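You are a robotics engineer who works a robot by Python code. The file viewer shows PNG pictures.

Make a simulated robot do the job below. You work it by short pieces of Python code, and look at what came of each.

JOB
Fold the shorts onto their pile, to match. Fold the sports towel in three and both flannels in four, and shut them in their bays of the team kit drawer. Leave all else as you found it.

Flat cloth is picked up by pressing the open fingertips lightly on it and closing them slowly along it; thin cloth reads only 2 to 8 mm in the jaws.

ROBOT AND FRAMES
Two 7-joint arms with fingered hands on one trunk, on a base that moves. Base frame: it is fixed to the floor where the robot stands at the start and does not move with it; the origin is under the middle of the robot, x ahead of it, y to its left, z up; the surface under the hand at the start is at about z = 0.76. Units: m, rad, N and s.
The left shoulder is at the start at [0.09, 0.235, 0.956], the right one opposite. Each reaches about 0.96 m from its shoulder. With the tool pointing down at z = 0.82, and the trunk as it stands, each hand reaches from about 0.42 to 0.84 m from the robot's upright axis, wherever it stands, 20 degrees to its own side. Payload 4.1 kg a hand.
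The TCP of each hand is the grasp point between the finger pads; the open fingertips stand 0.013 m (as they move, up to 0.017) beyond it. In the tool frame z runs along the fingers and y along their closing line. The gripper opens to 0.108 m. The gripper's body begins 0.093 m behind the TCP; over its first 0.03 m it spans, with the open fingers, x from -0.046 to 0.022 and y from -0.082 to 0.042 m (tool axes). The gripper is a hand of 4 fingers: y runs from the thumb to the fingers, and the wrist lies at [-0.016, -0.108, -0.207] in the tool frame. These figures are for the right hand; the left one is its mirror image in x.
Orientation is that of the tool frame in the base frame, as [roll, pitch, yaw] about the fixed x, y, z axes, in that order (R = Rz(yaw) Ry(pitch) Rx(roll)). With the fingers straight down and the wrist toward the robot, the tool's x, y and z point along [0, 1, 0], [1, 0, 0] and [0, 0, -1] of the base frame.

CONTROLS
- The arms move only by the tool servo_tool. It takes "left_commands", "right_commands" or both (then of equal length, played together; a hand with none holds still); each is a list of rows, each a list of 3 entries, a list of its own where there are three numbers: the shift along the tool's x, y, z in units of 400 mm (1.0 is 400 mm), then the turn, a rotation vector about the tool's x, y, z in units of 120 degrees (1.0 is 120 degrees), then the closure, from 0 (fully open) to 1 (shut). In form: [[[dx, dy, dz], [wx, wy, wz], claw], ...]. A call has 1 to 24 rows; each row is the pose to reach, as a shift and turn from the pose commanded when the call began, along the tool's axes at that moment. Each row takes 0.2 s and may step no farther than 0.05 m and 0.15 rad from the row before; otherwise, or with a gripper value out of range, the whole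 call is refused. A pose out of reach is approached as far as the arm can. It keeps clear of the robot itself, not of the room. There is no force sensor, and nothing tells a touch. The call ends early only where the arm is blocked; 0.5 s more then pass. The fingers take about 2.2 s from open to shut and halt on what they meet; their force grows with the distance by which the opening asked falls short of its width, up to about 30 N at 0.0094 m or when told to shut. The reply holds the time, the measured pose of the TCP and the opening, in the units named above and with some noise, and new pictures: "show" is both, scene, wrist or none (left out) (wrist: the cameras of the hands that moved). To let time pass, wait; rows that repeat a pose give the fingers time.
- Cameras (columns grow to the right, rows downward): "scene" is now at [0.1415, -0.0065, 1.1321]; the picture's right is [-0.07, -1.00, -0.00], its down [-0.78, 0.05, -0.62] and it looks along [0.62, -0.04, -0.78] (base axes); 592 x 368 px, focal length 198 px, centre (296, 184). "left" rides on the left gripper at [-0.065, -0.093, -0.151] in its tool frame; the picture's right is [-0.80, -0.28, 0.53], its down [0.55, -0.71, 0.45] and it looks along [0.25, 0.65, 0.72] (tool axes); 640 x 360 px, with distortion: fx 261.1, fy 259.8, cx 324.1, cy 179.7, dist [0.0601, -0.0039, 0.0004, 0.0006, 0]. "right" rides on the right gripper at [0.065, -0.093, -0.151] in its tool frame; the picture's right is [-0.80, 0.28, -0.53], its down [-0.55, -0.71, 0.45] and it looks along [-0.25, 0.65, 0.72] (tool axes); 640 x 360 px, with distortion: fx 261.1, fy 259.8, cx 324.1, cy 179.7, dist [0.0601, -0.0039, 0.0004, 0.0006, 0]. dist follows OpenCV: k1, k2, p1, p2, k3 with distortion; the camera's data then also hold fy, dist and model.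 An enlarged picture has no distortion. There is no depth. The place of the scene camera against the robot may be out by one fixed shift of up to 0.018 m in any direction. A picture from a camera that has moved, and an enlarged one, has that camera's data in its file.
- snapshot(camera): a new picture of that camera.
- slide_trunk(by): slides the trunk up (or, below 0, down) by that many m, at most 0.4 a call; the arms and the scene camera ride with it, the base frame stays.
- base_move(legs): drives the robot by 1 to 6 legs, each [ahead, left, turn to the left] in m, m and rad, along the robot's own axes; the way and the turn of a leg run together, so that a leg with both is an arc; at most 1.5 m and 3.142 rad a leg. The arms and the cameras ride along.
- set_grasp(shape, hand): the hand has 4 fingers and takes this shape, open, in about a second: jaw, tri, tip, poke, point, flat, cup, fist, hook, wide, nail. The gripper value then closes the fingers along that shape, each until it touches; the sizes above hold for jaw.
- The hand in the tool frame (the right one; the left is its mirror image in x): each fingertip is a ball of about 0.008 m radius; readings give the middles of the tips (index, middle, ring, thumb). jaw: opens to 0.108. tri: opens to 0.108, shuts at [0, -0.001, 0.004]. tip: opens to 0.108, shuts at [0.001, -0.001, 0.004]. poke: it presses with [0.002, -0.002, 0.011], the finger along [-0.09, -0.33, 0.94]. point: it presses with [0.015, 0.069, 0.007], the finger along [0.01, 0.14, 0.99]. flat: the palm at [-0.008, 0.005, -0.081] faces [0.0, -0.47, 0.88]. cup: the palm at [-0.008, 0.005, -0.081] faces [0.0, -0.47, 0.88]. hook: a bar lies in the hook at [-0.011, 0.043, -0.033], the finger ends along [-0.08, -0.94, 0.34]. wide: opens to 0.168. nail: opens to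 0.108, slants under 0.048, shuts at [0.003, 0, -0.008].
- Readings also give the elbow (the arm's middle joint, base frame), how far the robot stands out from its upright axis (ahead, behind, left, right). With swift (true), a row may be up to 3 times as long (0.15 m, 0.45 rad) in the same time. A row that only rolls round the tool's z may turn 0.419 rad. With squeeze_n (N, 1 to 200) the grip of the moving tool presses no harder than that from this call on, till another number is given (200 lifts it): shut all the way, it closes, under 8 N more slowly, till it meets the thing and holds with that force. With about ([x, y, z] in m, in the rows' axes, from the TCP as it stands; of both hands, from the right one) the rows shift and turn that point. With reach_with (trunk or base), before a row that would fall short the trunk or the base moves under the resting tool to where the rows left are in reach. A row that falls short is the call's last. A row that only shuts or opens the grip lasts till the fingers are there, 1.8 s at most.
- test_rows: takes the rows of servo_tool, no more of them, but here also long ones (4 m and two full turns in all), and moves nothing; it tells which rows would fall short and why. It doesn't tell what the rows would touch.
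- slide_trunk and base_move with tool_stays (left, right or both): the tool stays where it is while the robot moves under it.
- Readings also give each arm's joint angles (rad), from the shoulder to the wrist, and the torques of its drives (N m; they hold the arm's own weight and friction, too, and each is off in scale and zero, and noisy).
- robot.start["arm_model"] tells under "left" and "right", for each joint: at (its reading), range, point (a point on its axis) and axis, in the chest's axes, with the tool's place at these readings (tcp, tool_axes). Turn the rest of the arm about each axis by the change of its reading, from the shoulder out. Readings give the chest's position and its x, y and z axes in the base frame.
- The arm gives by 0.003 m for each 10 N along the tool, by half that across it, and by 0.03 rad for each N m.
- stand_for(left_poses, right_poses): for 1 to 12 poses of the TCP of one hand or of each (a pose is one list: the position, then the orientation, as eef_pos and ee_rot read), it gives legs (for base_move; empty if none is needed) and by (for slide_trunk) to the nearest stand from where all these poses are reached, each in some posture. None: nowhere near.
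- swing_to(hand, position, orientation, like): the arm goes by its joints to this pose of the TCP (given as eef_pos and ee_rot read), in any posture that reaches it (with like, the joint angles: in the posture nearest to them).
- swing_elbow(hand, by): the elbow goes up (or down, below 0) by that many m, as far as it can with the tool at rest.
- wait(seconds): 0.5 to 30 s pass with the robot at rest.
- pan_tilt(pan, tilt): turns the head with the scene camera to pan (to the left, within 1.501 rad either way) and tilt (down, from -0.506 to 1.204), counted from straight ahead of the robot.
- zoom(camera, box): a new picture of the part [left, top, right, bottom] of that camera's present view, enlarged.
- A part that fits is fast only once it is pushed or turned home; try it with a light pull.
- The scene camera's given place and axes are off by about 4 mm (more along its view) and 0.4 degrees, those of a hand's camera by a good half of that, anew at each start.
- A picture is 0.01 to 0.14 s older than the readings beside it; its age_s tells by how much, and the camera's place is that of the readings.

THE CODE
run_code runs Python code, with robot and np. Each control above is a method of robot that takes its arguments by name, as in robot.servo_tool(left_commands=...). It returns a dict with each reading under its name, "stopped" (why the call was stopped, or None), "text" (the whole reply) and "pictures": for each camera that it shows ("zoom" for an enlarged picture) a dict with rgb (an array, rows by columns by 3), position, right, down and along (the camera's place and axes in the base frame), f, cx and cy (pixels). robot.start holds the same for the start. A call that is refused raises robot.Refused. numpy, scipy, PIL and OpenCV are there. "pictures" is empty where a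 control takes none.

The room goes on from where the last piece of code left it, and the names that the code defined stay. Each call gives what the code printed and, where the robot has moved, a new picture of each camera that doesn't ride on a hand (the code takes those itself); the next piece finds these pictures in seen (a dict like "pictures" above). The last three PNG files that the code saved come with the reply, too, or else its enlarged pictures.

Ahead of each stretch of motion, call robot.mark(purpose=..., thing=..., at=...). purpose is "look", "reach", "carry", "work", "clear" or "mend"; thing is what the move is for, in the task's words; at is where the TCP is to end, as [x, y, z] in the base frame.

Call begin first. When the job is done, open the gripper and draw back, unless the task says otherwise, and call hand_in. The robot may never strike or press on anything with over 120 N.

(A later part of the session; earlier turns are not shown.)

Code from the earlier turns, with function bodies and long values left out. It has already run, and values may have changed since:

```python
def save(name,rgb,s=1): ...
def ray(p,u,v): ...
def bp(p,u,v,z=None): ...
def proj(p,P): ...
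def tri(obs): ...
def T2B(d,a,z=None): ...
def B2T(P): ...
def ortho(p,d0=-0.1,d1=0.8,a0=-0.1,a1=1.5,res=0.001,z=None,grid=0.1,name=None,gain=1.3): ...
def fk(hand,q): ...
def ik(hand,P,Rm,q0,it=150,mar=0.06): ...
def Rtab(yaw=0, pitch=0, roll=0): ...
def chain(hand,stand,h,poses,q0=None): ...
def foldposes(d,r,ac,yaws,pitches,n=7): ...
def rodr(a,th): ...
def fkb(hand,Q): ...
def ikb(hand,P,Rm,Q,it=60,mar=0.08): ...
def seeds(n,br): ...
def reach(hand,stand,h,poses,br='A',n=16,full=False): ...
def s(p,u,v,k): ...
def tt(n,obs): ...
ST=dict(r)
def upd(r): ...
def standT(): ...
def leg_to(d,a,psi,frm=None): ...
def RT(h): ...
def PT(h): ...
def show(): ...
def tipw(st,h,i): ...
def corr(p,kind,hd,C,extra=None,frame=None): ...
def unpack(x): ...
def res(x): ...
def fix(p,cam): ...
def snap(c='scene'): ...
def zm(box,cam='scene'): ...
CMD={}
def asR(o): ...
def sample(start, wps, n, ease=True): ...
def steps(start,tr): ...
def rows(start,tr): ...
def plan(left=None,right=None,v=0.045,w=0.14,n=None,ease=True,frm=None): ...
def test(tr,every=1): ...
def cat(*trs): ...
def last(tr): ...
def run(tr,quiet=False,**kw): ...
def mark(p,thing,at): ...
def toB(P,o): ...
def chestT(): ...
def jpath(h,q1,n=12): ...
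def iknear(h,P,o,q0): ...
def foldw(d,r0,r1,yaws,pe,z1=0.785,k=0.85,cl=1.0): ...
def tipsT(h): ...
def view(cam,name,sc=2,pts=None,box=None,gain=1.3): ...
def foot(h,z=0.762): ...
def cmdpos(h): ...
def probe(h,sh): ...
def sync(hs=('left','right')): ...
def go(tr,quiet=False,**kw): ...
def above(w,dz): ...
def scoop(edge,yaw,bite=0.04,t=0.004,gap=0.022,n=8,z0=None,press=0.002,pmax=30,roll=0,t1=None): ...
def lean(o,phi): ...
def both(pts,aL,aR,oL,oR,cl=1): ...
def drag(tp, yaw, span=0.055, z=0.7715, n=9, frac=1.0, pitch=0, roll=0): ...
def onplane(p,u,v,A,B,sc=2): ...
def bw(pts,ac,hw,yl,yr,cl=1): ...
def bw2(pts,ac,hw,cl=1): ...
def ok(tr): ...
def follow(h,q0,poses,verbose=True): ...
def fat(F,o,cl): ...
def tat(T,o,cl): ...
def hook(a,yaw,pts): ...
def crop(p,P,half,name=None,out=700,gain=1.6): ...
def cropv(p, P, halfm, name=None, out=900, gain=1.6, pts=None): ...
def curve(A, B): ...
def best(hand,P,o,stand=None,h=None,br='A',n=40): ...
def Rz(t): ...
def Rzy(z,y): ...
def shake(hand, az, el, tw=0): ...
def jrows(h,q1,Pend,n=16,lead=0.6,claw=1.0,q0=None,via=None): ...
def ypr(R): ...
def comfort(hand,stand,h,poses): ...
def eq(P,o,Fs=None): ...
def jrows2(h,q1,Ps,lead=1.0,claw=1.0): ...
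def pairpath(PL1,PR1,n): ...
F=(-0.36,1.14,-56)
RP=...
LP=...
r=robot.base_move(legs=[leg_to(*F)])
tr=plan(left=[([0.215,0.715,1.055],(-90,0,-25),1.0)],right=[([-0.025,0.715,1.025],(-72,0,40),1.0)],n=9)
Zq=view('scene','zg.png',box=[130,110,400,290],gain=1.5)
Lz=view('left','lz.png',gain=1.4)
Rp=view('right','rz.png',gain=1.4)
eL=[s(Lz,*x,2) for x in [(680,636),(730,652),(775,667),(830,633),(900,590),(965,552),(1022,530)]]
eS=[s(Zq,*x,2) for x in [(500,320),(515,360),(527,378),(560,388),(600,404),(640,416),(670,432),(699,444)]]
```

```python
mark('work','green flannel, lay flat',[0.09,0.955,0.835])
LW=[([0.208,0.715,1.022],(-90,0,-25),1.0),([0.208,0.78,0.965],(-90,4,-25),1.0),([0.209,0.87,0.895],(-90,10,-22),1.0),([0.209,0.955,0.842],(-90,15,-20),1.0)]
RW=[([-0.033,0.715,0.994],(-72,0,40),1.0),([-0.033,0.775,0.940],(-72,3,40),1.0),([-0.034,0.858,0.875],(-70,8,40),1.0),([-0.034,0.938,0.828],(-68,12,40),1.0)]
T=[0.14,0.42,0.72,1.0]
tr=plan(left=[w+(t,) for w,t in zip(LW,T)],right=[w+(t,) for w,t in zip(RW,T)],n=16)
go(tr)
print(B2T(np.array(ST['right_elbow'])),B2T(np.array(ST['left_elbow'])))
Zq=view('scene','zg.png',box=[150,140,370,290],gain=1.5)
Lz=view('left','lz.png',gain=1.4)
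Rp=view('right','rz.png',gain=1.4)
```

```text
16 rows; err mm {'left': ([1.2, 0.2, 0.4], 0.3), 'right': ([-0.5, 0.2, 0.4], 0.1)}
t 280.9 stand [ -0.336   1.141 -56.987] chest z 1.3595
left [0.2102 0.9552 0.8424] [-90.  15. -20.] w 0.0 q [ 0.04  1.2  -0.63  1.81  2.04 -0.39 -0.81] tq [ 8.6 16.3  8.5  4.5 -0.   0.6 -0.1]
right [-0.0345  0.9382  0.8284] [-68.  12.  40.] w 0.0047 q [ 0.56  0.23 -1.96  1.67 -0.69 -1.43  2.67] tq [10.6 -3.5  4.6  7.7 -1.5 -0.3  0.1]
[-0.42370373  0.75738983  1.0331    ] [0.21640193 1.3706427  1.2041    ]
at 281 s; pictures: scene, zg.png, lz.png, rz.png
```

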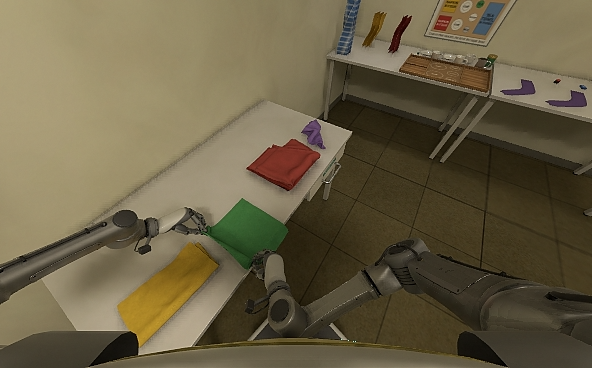

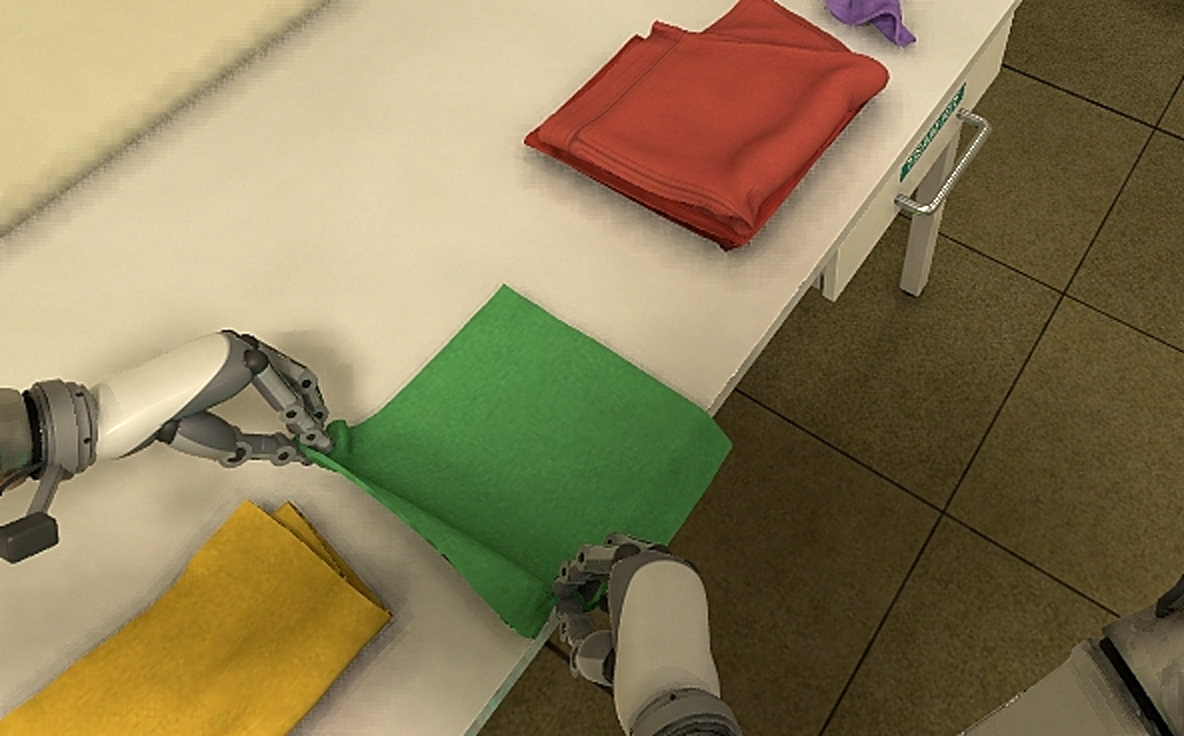

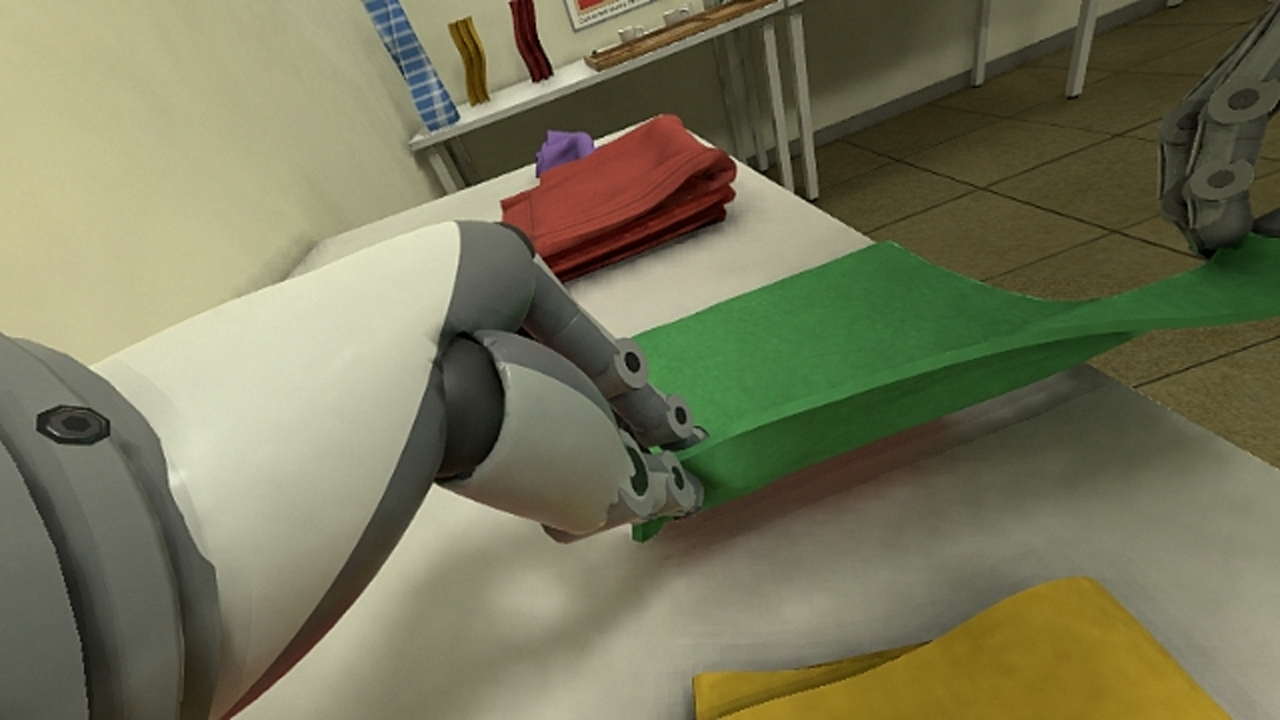

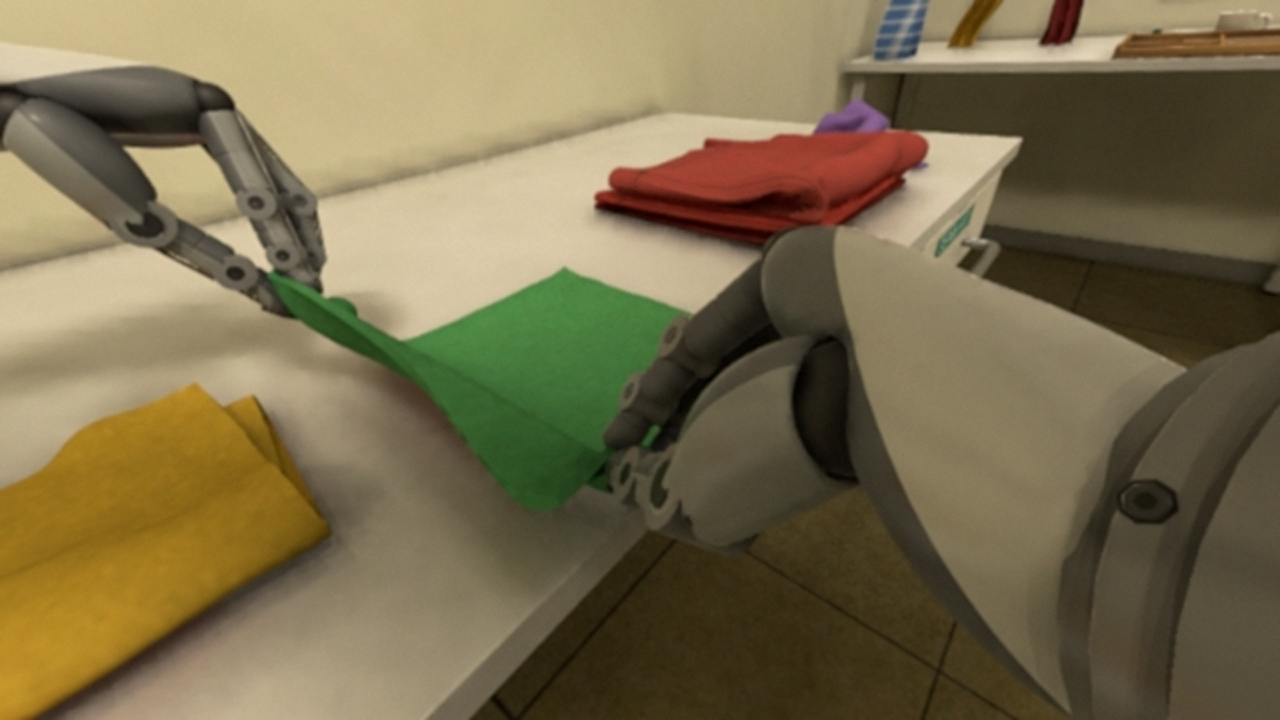

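```python
tt('farcorner',[s(Rp,566,268,2),s(Zq,504,284,2)])
tt('nearcorner',[s(Lz,888,240,2),s(Zq,733,446,2)])
for p_,pp in ((Zq,[(504,284),(600,343),(705,410),(733,446),(378,412),(440,345)]),(Rp,[(566,268),(690,315),(408,340)])):
    print([np.round(B2T(bp(*s(p_,*x,2),z=0.761))[:2],3).tolist() for x in pp])
ortho(Zq,-0.12,0.36,0.6,1.08,0.0006,z=0.761,grid=0.05,name='o.png',gain=1.5);
```

```text
farcorner [0.2304 0.7394 0.7644] [[np.float64(-1.1), np.float64(-0.1)], [np.float64(1.1), np.float64(-0.1)]]
nearcorner [-0.0257  0.7394  0.7512] [[np.float64(11.6), np.float64(3.9)], [np.float64(-1.9), np.float64(-10.3)]]
[[0.234, 0.74], [0.116, 0.74], [-0.003, 0.743], [-0.042, 0.757], [0.236, 0.899], [0.238, 0.821]]
[[0.234, 0.733], [0.085, 0.74], [0.236, 0.894]]
at 281 s; pictures: o.png
```

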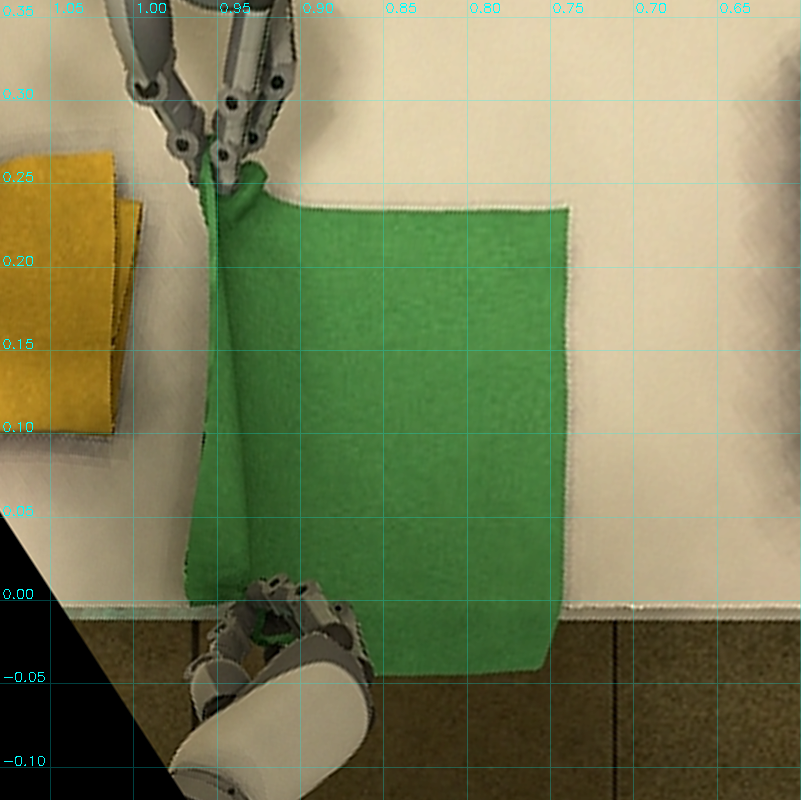

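```python
mark('work','green flannel, fold in half',[0.09,0.775,0.785])
LW=[([0.209,0.90,0.868],(-90,5,-20),1.0),([0.209,0.84,0.856],(-90,-8,-18),1.0),([0.209,0.803,0.82],(-90,-18,-15),1.0),([0.209,0.788,0.796],(-90,-22,-14),1.0)]
RW=[([-0.034,0.895,0.852],(-70,3,38),1.0),([-0.034,0.85,0.842],(-72,-8,35),1.0),([-0.034,0.818,0.813],(-75,-18,32),1.0),([-0.034,0.804,0.794],(-76,-22,30),1.0)]
T=[0.3,0.58,0.83,1.0]
tr=plan(left=[w+(t,) for w,t in zip(LW,T)],right=[w+(t,) for w,t in zip(RW,T)],n=13)
go(tr)
Zq=view('scene','zg.png',box=[200,170,330,270],gain=1.5)
Lz=view('left','lz.png',gain=1.4)
Rp=view('right','rz.png',gain=1.4)
```

```text
13 rows; err mm {'left': ([1.7, -1.2, 0.7], 0.2), 'right': ([-1.4, -0.3, 0.6], 0.4)}
t 284.5 stand [ -0.336   1.141 -56.987] chest z 1.3585
left [0.2107 0.7868 0.7967] [-90. -22. -14.] w 0.0 q [ 0.79  0.84 -1.28  1.42  1.34 -0.81  0.21] tq [18.2  9.5  8.3  2.3 -0.6  0.6  0. ]
right [-0.0354  0.8037  0.7946] [-76. -22.  30.] w 0.0047 q [ 0.74  0.46 -1.7   1.78  0.13 -1.05  2.54] tq [17.2  0.5  6.3  7.  -1.5  0.   0.2]
at 284 s; pictures: scene, zg.png, lz.png, rz.png
```

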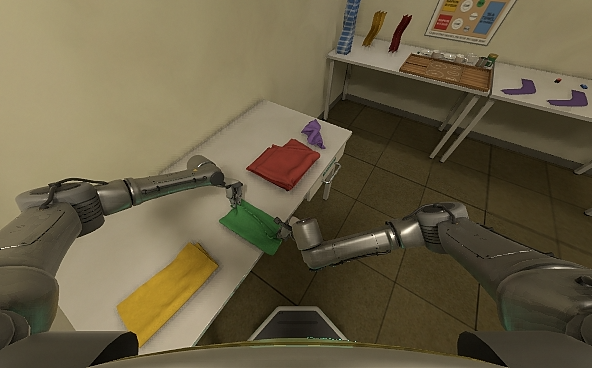

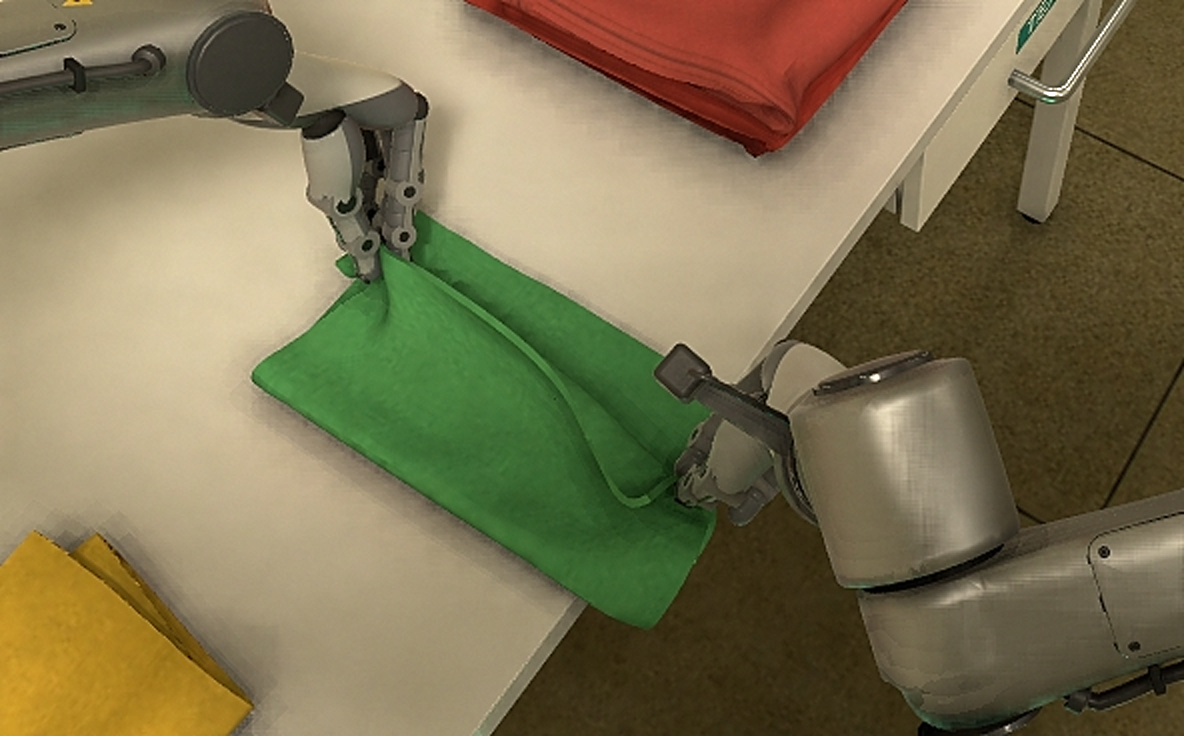

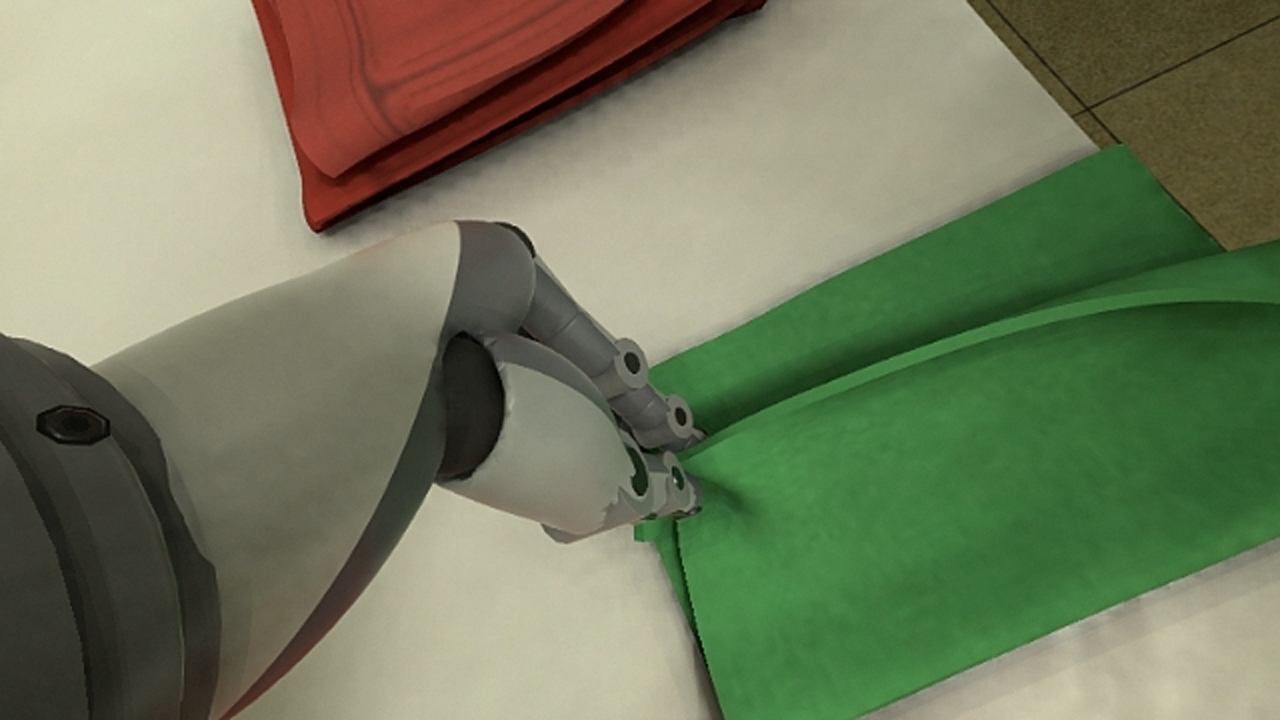

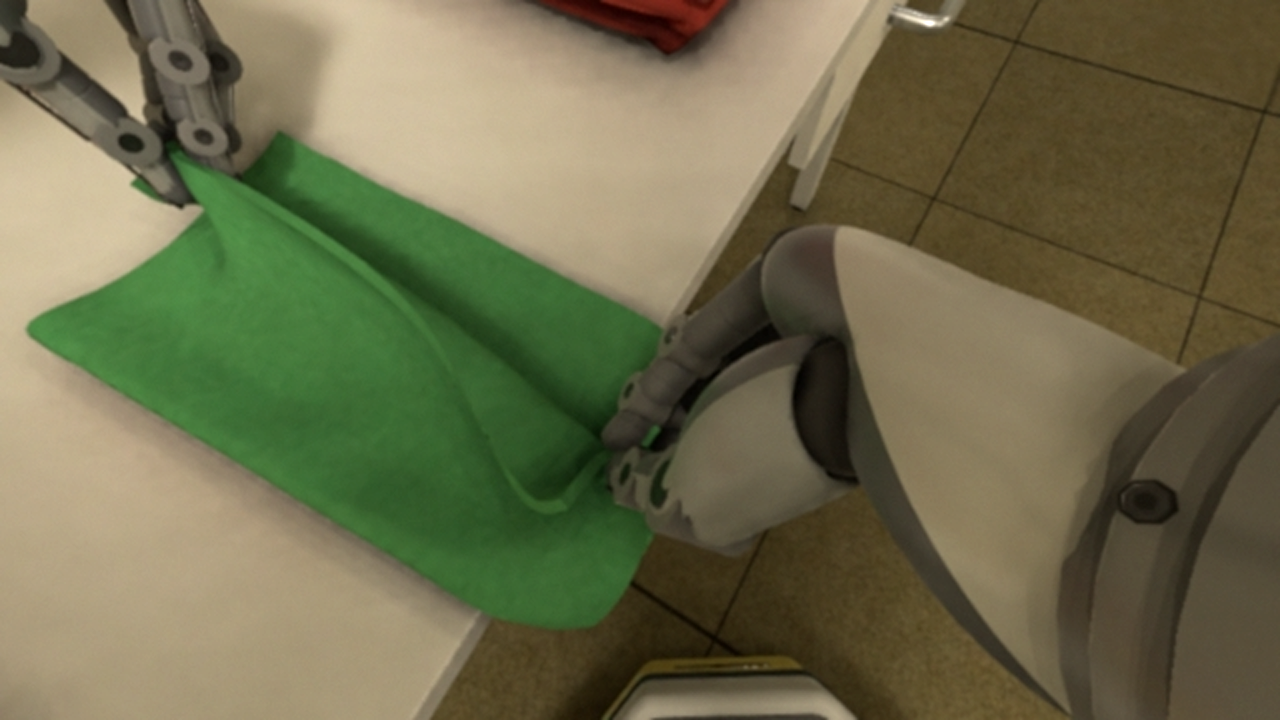

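```python
tt('Qtip',[s(Rp,562,508,2),s(Zq,645,502,2)])
tt('Ptip',[s(Rp,132,184,2),s(Zq,336,263,2),s(Lz,636,535,2)])
tt('foldfar',[s(Rp,28,328,2),s(Zq,251,376,2)])
tt('foldnear',[s(Rp,594,627,2),s(Zq,648,629,2)])
eL=[s(Lz,*x,2) for x in [(720,436),(800,402),(900,362),(1000,326),(1100,301),(1180,294),(1270,297)]]
eS=[s(Zq,*x,2) for x in [(385,250),(430,280),(490,322),(540,362),(565,395),(590,445),(612,487),(632,502)]]
E=curve(eL,eS)
for p_,pp in ((Zq,[(420,211),(560,295),(655,352)]),(Rp,[(280,131),(480,235),(660,326)])):
    print([np.round(B2T(bp(*s(p_,*x,2),z=0.761))[:2],3).tolist() for x in pp])
for p_,pp in ((Zq,[(255,382),(400,478),(575,593)]),(Rp,[(35,338),(250,470),(475,608)])):
    print([np.round(B2T(bp(*s(p_,*x,2),z=0.766))[:2],3).tolist() for x in pp])
print(tipsT('right'),tipsT('left'))
```

```text
Qtip [-0.02    0.8296  0.806 ] [[np.float64(-2.2), np.float64(-0.4)], [np.float64(1.3), np.float64(0.4)]]
Ptip [0.2282 0.806  0.7901] [[np.float64(0.8), np.float64(-2.0)], [np.float64(2.5), np.float64(0.1)], [np.float64(-0.3), np.float64(6.2)]]
foldfar [0.2324 0.8829 0.7697] [[np.float64(0.2), np.float64(1.2)], [np.float64(0.1), np.float64(-0.9)]]
foldnear [-0.042   0.8659  0.7336] [[np.float64(-3.4), np.float64(0.1)], [np.float64(2.6), np.float64(0.3)]]
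[0.1848 0.781  0.7745] 0.2 20
[0.1506 0.781  0.769 ] 0.0 35
[0.1043 0.7805 0.7523] 0.2 60
[0.0856 0.7904 0.792 ] 5.7 60
[0.0739 0.7981 0.8172] 6.7 60
[0.0676 0.8039 0.8309] 2.8 60
[0.0783 0.8112 0.8595] 0.2 47
[[0.232, 0.743], [0.119, 0.742], [0.047, 0.741]]
[[0.231, 0.742], [0.098, 0.742], [-0.005, 0.74]]
[[0.229, 0.885], [0.118, 0.882], [-0.005, 0.88]]
[[0.232, 0.885], [0.107, 0.882], [-0.005, 0.876]]
[[-0.0246573   0.79709916  0.79137336]
 [-0.04065808  0.79711017  0.78354298]
 [-0.05942754  0.79874733  0.78029845]
 [-0.03433342  0.80722653  0.79673797]] [[0.19970238 0.785814   0.79527367]
 [0.21857939 0.78702457 0.78917998]
 [0.23699271 0.78838595 0.78994576]
 [0.2077784  0.79783554 0.79614573]]
at 284 s; pictures: none, as the robot has not moved
```

```python
LW=[([0.209,0.768,0.786],(-90,-26,-10),1.0)]
RW=[([-0.034,0.786,0.786],(-78,-26,26),1.0)]
tr=plan(left=LW,right=RW,n=3)
LW=[tat([0.209,0.773,0.787],(-90,-10,-8),0.72)]
RW=[tat([-0.034,0.791,0.787],(-78,-12,22),0.72)]
tr2=plan(left=LW,right=RW,n=4,frm=last(tr),ease=False)
go(cat(tr,tr2))
Zq=view('scene','zg.png',box=[200,170,330,270],gain=1.5)
Lz=view('left','lz.png',gain=1.4)
Rp=view('right','rz.png',gain=1.4)
```

```text
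7 rows; err mm {'left': ([0.5, -1.2, 0.7], 0.2), 'right': ([-1.0, 0.3, -0.2], 0.1)}
t 286.4 stand [ -0.336   1.141 -56.987] chest z 1.3584
left [0.2099 0.7485 0.7866] [-90. -10.  -8.] w 0.0264 q [ 0.73  0.81 -1.26  1.43  1.09 -0.62  0.29] tq [18.1  9.   7.8  3.  -0.6  0.8 -0.1]
right [-0.0313  0.7684  0.7847] [-78. -12.  22.] w 0.0256 q [ 0.8   0.4  -1.76  1.7   0.12 -1.19  2.5 ] tq [17.5  0.1  6.7  6.2 -1.4 -0.1  0.2]
at 287 s; pictures: scene, zg.png, lz.png, rz.png
```

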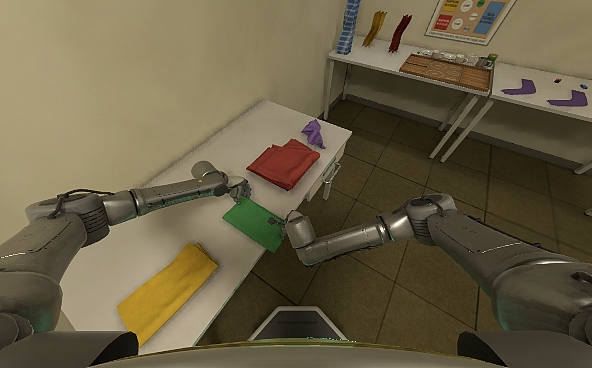

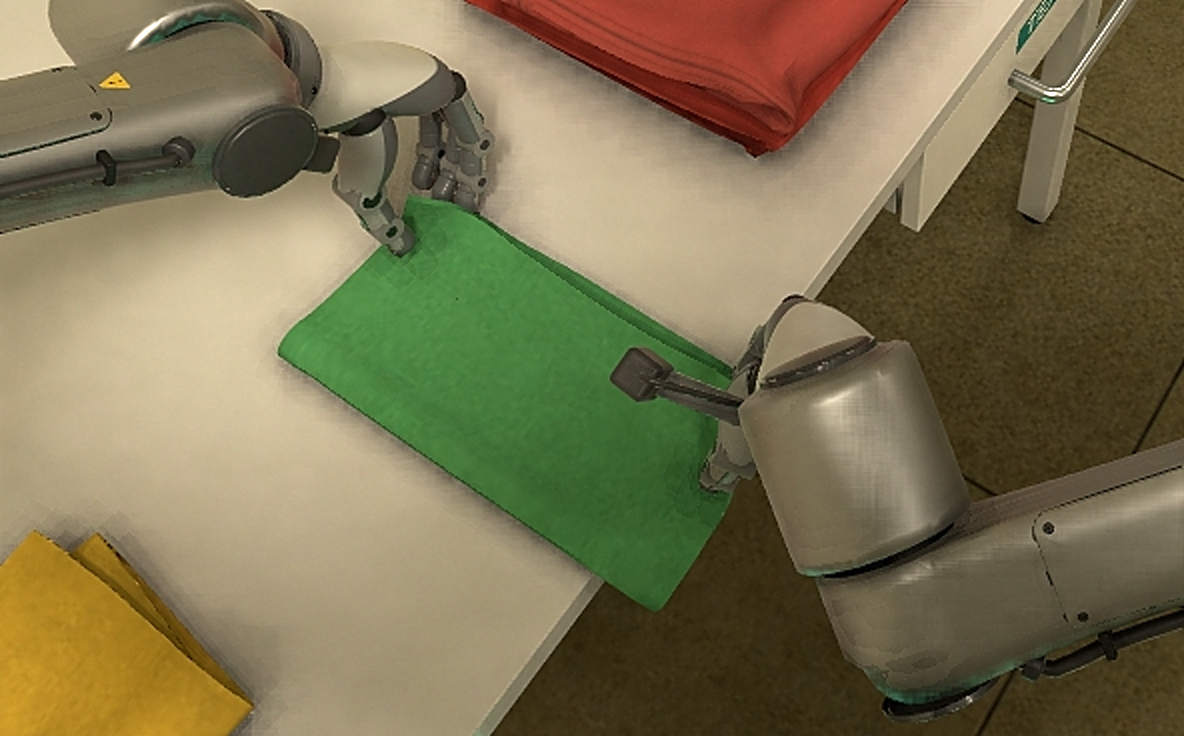

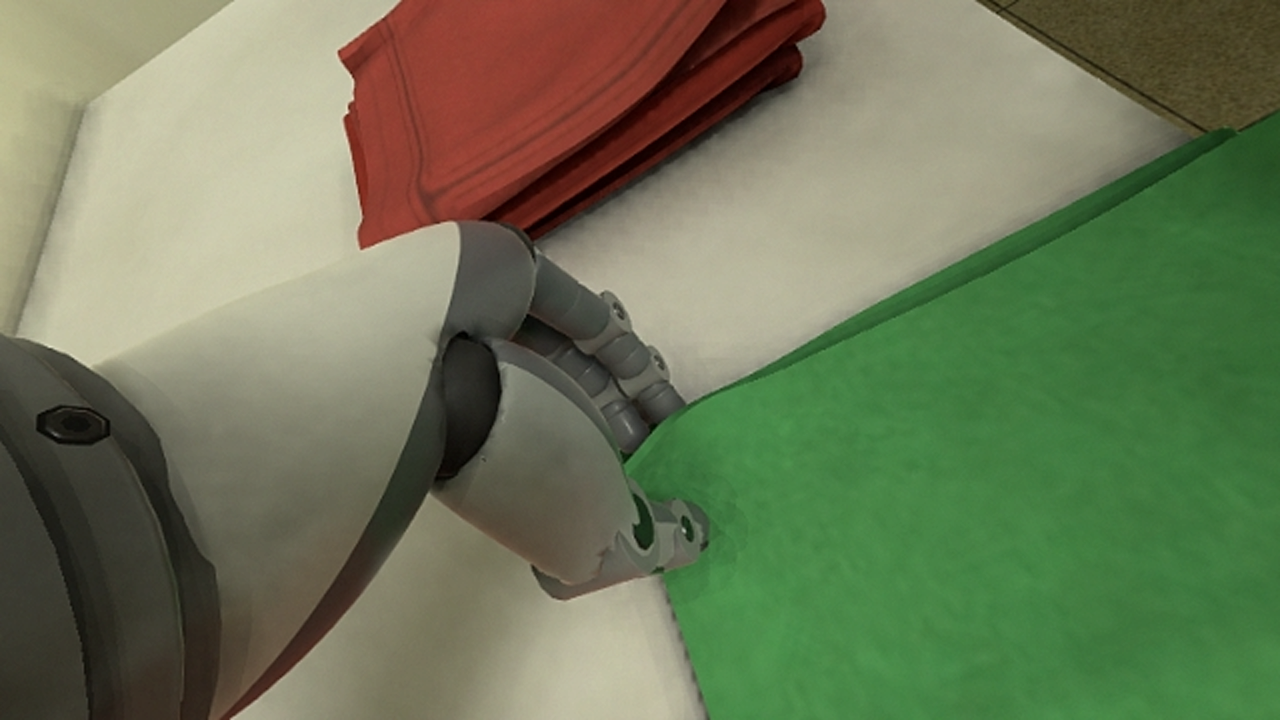

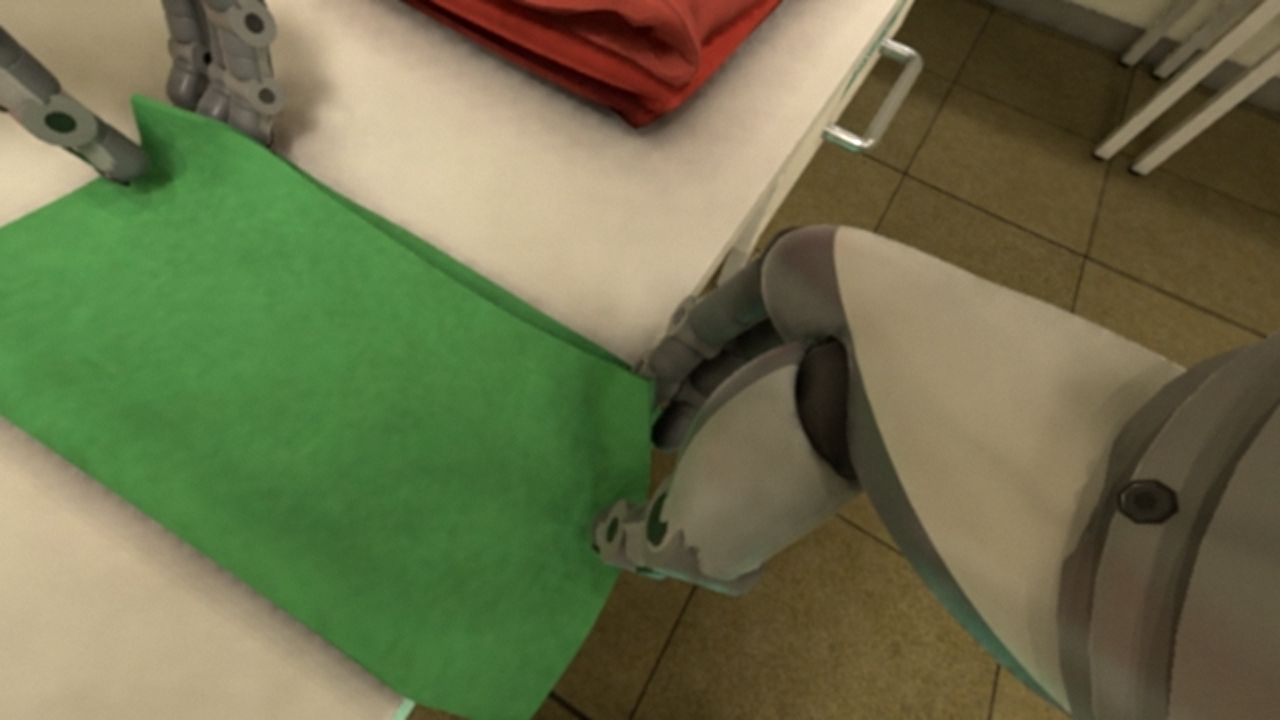

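```python
mark('clear','green flannel',[-0.08,0.75,0.86])
LW=[([0.212,0.733,0.793],(-90,-5,-8),0.66,0.3),([0.235,0.74,0.85],(-88,0,-8),0.6,0.65),([0.27,0.80,0.93],(-85,5,-10),0.6,1.0)]
RW=[([-0.042,0.755,0.790],(-76,-8,22),0.66,0.3),([-0.07,0.745,0.825],(-62,5,20),0.5,0.65),([-0.085,0.735,0.86],(-45,20,12),0.4,1.0)]
tr=plan(left=LW,right=RW,n=8)
go(tr)
Zq=view('scene','zg.png',box=[200,170,330,270],gain=1.5)
ortho(Zq,-0.12,0.30,0.62,1.04,0.0005,z=0.765,grid=0.05,name='o.png',gain=1.5)
Rp=view('right','rz.png',gain=1.4)
```

```text
10 rows; err mm {'left': ([-0.1, 0.4, 3.3], 0.3), 'right': ([-0.2, 1.0, 0.8], 0.1)}
t 289.2 stand [ -0.336   1.141 -56.987] chest z 1.3571
left [0.2699 0.8004 0.9333] [-85.   5. -10.] w 0.0425 q [ 0.61  1.21 -1.08  1.82  1.07 -0.44  0.4 ] tq [15.5 13.8  9.8  2.7 -0.7  1.1 -0.1]
right [-0.0852  0.736   0.8608] [-45.  20.  12.] w 0.0621 q [ 0.92  0.61 -2.01  1.9  -0.5  -1.23  2.29] tq [17.1  3.9  6.5  5.6 -1.2 -0.5  0.2]
at 289 s; pictures: scene, zg.png, o.png, rz.png
```

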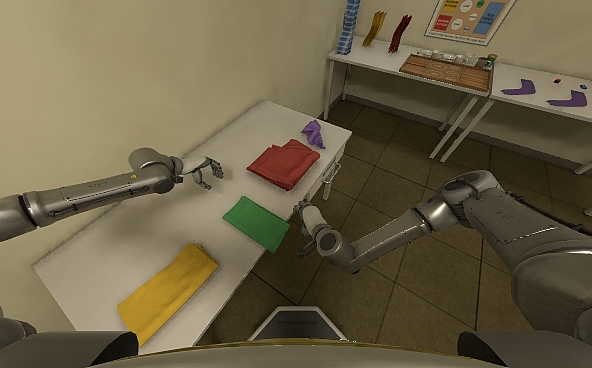

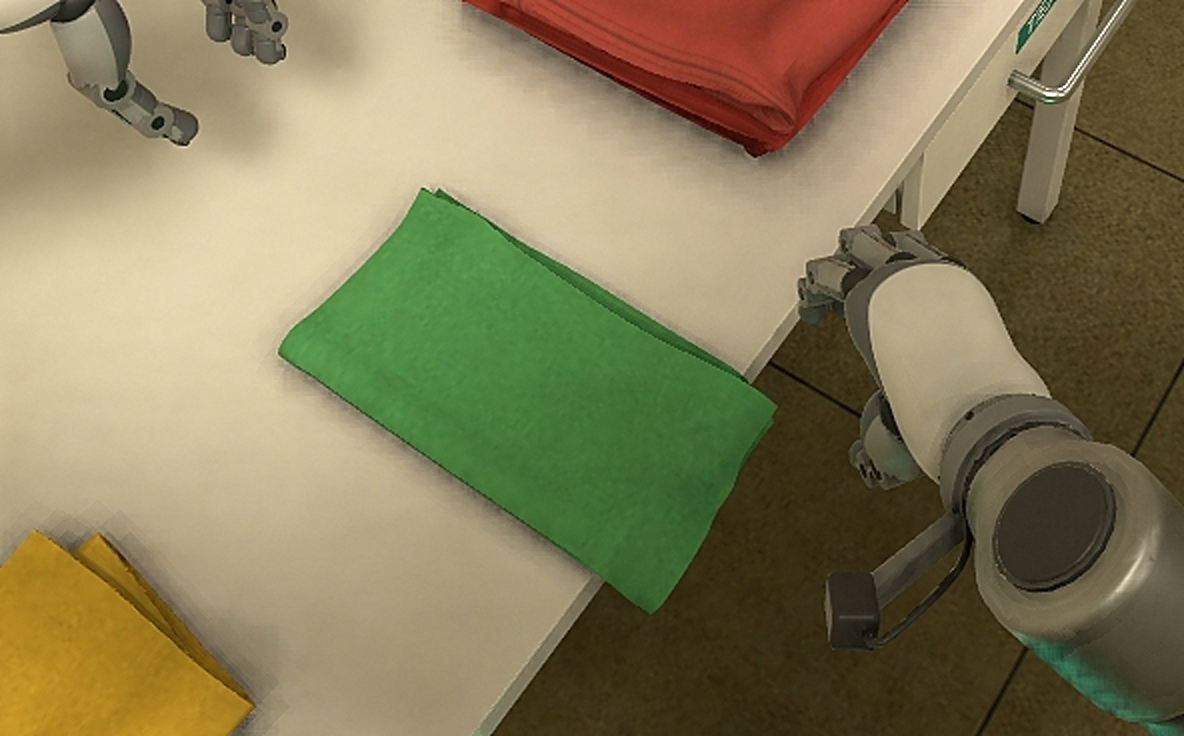

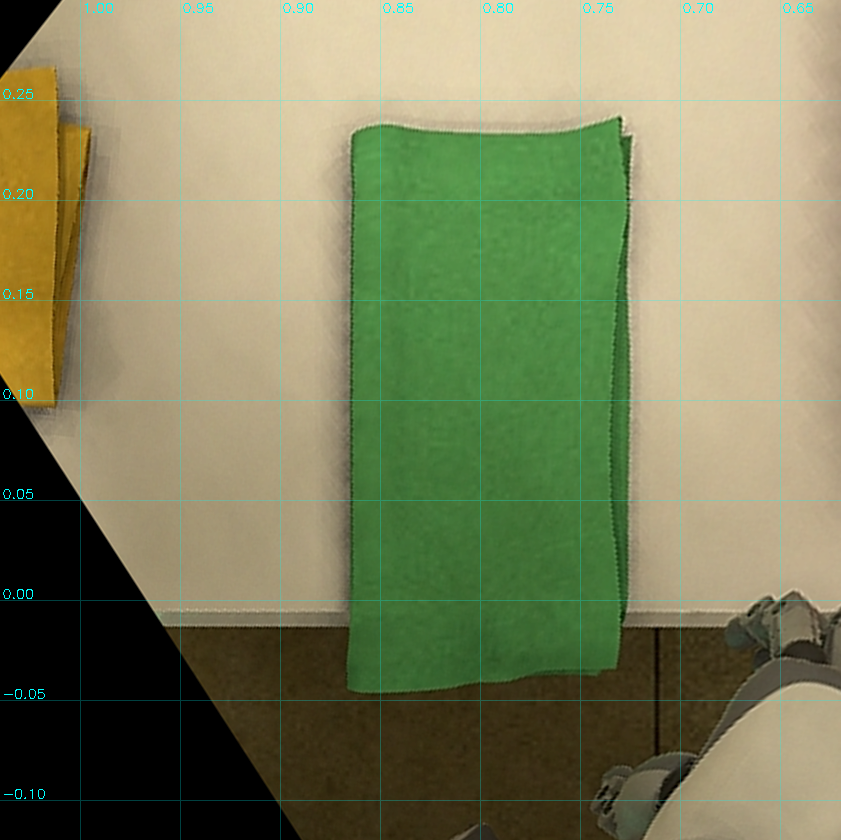

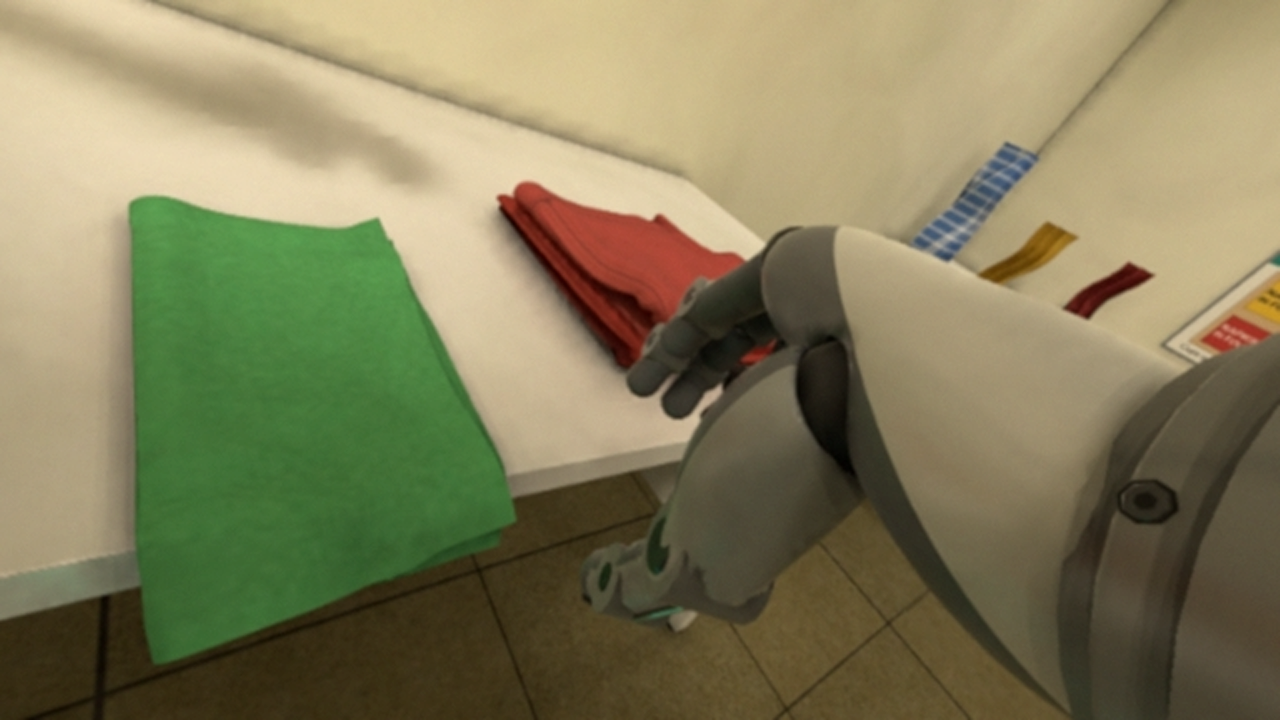

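```python
def eqh(w,Fs,dh):
    P,R=eq(w[0],w[1],Fs);return (P-np.array([0,0,dh]),R,w[2])
aC=0.793
HK=hook(aC,0,[(-0.075,0.74,0.35,55),(-0.05,0.712,0.35,60),(-0.021,0.712,0.35,60),(-0.021,0.752,0.5,60),(-0.021,0.757,1.0,55)])
FL=[([0.0,aC,0.81],Rtab(0,40,0),1.0),([0.06,aC,0.87],Rtab(0,15,0),1.0),([0.13,aC,0.875],Rtab(0,-5,0),1.0),([0.205,aC,0.80],Rtab(0,-26,0),1.0)]
def simul(hand,Fs,dh,W,verbose=True):
    tr=plan(**{hand:[eqh(w,Fs,dh) for w in W]},ease=False)
    Q,w=follow(hand,ST[hand+'_joint angles'],tr[hand]);n=len(Q)
    idx=list(range(n-1,-1,-int(np.ceil(n/24))))[::-1]
    r=robot.test_rows(**{hand+'_commands':rows(CMD[hand],[tr[hand][i] for i in idx])})
    print(Fs,dh,'n',n,'worst %.3f'%w,'q5',np.round(Q[::3,4],1),'q6',np.round(Q[::3,5],1),'q7',np.round(Q[::3,6],1),'|',r['text'].split('\n')[0][:170])
for Fs,dh in [((-0.336,1.141,-57),-0.2),((-0.40,1.05,-40),-0.15),((-0.47,0.95,-15),-0.15),((-0.47,0.90,-10),-0.22),((-0.47,0.85,0),-0.22),((-0.47,1.0,-30),-0.22)]:
    simul('right',Fs,dh,HK+FL)
```

```text
(-0.336, 1.141, -57) -0.2 n 23 worst 0.000 q5 [-0.6 -1.  -1.7 -1.8 -0.9  0.   0.8  1.4] q6 [-1.2 -0.8 -0.5 -0.6 -0.5 -0.8 -0.8 -1. ] q7 [2.1 1.9 2.4 2.6 1.8 1.4 1.1 0.6] | every row is in reach
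(-0.4, 1.05, -40) -0.15 n 21 worst 0.000 q5 [-0.7 -1.2 -1.7 -1.5 -0.4  0.3  0.9] q6 [-1.2 -1.  -0.9 -0.7 -0.9 -1.2 -1.3] q7 [2.1 2.  2.4 2.1 1.2 1.1 0.9] | every row is in reach
(-0.47, 0.95, -15) -0.15 n 21 worst 0.000 q5 [-0.7 -1.2 -1.5 -1.3 -0.5  0.1  0.6] q6 [-1.3 -1.2 -1.1 -1.  -1.2 -1.5 -1.6] q7 [2.1 1.9 2.2 1.8 1.1 0.9 0.9] | every row is in reach
(-0.47, 0.9, -10) -0.22 n 33 worst 0.000 q5 [-0.6 -0.9 -1.2 -1.5 -1.5 -1.2 -0.7 -0.4 -0.1  0.2  0.6] q6 [-1.3 -1.4 -1.2 -1.1 -1.  -1.  -1.2 -1.6 -1.8 -1.9 -1.8] q7 [2.1 1.7 1.6 1.9 1.7 1.4 0.9 0.7 0.7 0.8 0.8] | every row is in reach
(-0.47, 0.85, 0) -0.22 n 34 worst 0.003 q5 [-0.6 -0.9 -1.2 -1.5 -1.5 -1.4 -1.  -0.6 -0.4 -0.3 -0.3 -0.1] q6 [-1.3 -1.4 -1.3 -1.2 -1.1 -1.1 -1.2 -1.5 -1.8 -1.9 -1.9 -1.9] q7 [2.1 1.7 1.6 1.7 1.7 1.5 1.  0.7 0.6 0.4 0.2 0.3] | every row is in reach
(-0.47, 1.0, -30) -0.22 n 32 worst 0.000 q5 [-0.6 -0.8 -1.1 -1.5 -1.4 -0.9 -0.4  0.1  0.4  0.8  1.1] q6 [-1.2 -1.2 -0.9 -0.8 -0.7 -0.8 -1.1 -1.4 -1.5 -1.5 -1.4] q7 [2.1 1.8 1.7 2.1 1.9 1.3 1.  0.9 0.9 0.9 0.7] | every row is in reach
at 289 s; pictures: scene
```

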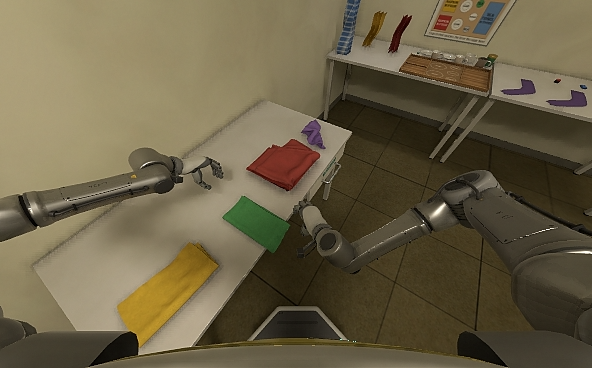

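```python
mark('reach','green flannel, overhanging end',[-0.015,0.793,0.765])
r=robot.slide_trunk(by=-0.21,tool_stays='both');upd(r);print(r['stopped']);sync();show()
tr=plan(right=[([-0.095,0.765,0.815],(-20,42,5),0.35),tat([-0.075,aC,0.722],(0,58,0),0.35)],left=[([0.25,0.93,0.93],(-95,15,-5),0.8),([0.20,1.00,0.90],(-100,25,0),1.0)],n=9)
go(tr)
print(tipsT('right'))
Zq=view('scene','zg.png',box=[150,120,330,270],gain=1.5)
Rp=view('right','rz.png',gain=1.4)
Lz=view('left','lz.png',gain=1.4)
```

```text
None
t 293.0 stand [ -0.336   1.141 -56.987] chest z 1.1512
left [0.2706 0.8003 0.9327] [-85.   5. -10.] w 0.0425 q [ 0.88  1.48 -0.98  2.07  1.43 -0.67  0.41] tq [14.6 12.1 10.5  1.1 -0.9  1.  -0. ]
right [-0.0851  0.7364  0.8616] [-45.  20.  12.] w 0.0633 q [ 1.22  0.78 -1.89  2.44 -0.15 -1.47  2.12] tq [18.5  4.8  6.7  5.2 -1.7 -0.4  0.2]
9 rows; err mm {'left': ([-0.1, 1.7, 0.6], 0.4), 'right': ([-0.1, 0.6, -1.5], 0.1)}
t 296.7 stand [ -0.336   1.141 -56.987] chest z 1.1478
left [0.1999 1.0017 0.9006] [-100.   25.   -0.] w 0.0 q [ 1.82  2.12 -2.3   2.34  2.82 -0.22 -1.48] tq [ 3.9 -3.   8.6  1.7  0.2  0.1  0. ]
right [-0.0548  0.7936  0.7586] [ 0. 58. -0.] w 0.0698 q [ 1.02  0.65 -2.08  1.74 -1.48 -1.12  2.58] tq [18.9  4.7  6.1  5.4 -0.1 -1.2  0.2]
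[[-0.02938988  0.80298202  0.79214317]
 [-0.02830498  0.78468126  0.7918344 ]
 [-0.03126363  0.76568548  0.79487028]
 [-0.07418624  0.78872815  0.72026937]]
at 297 s; pictures: scene, zg.png, rz.png, lz.png
```

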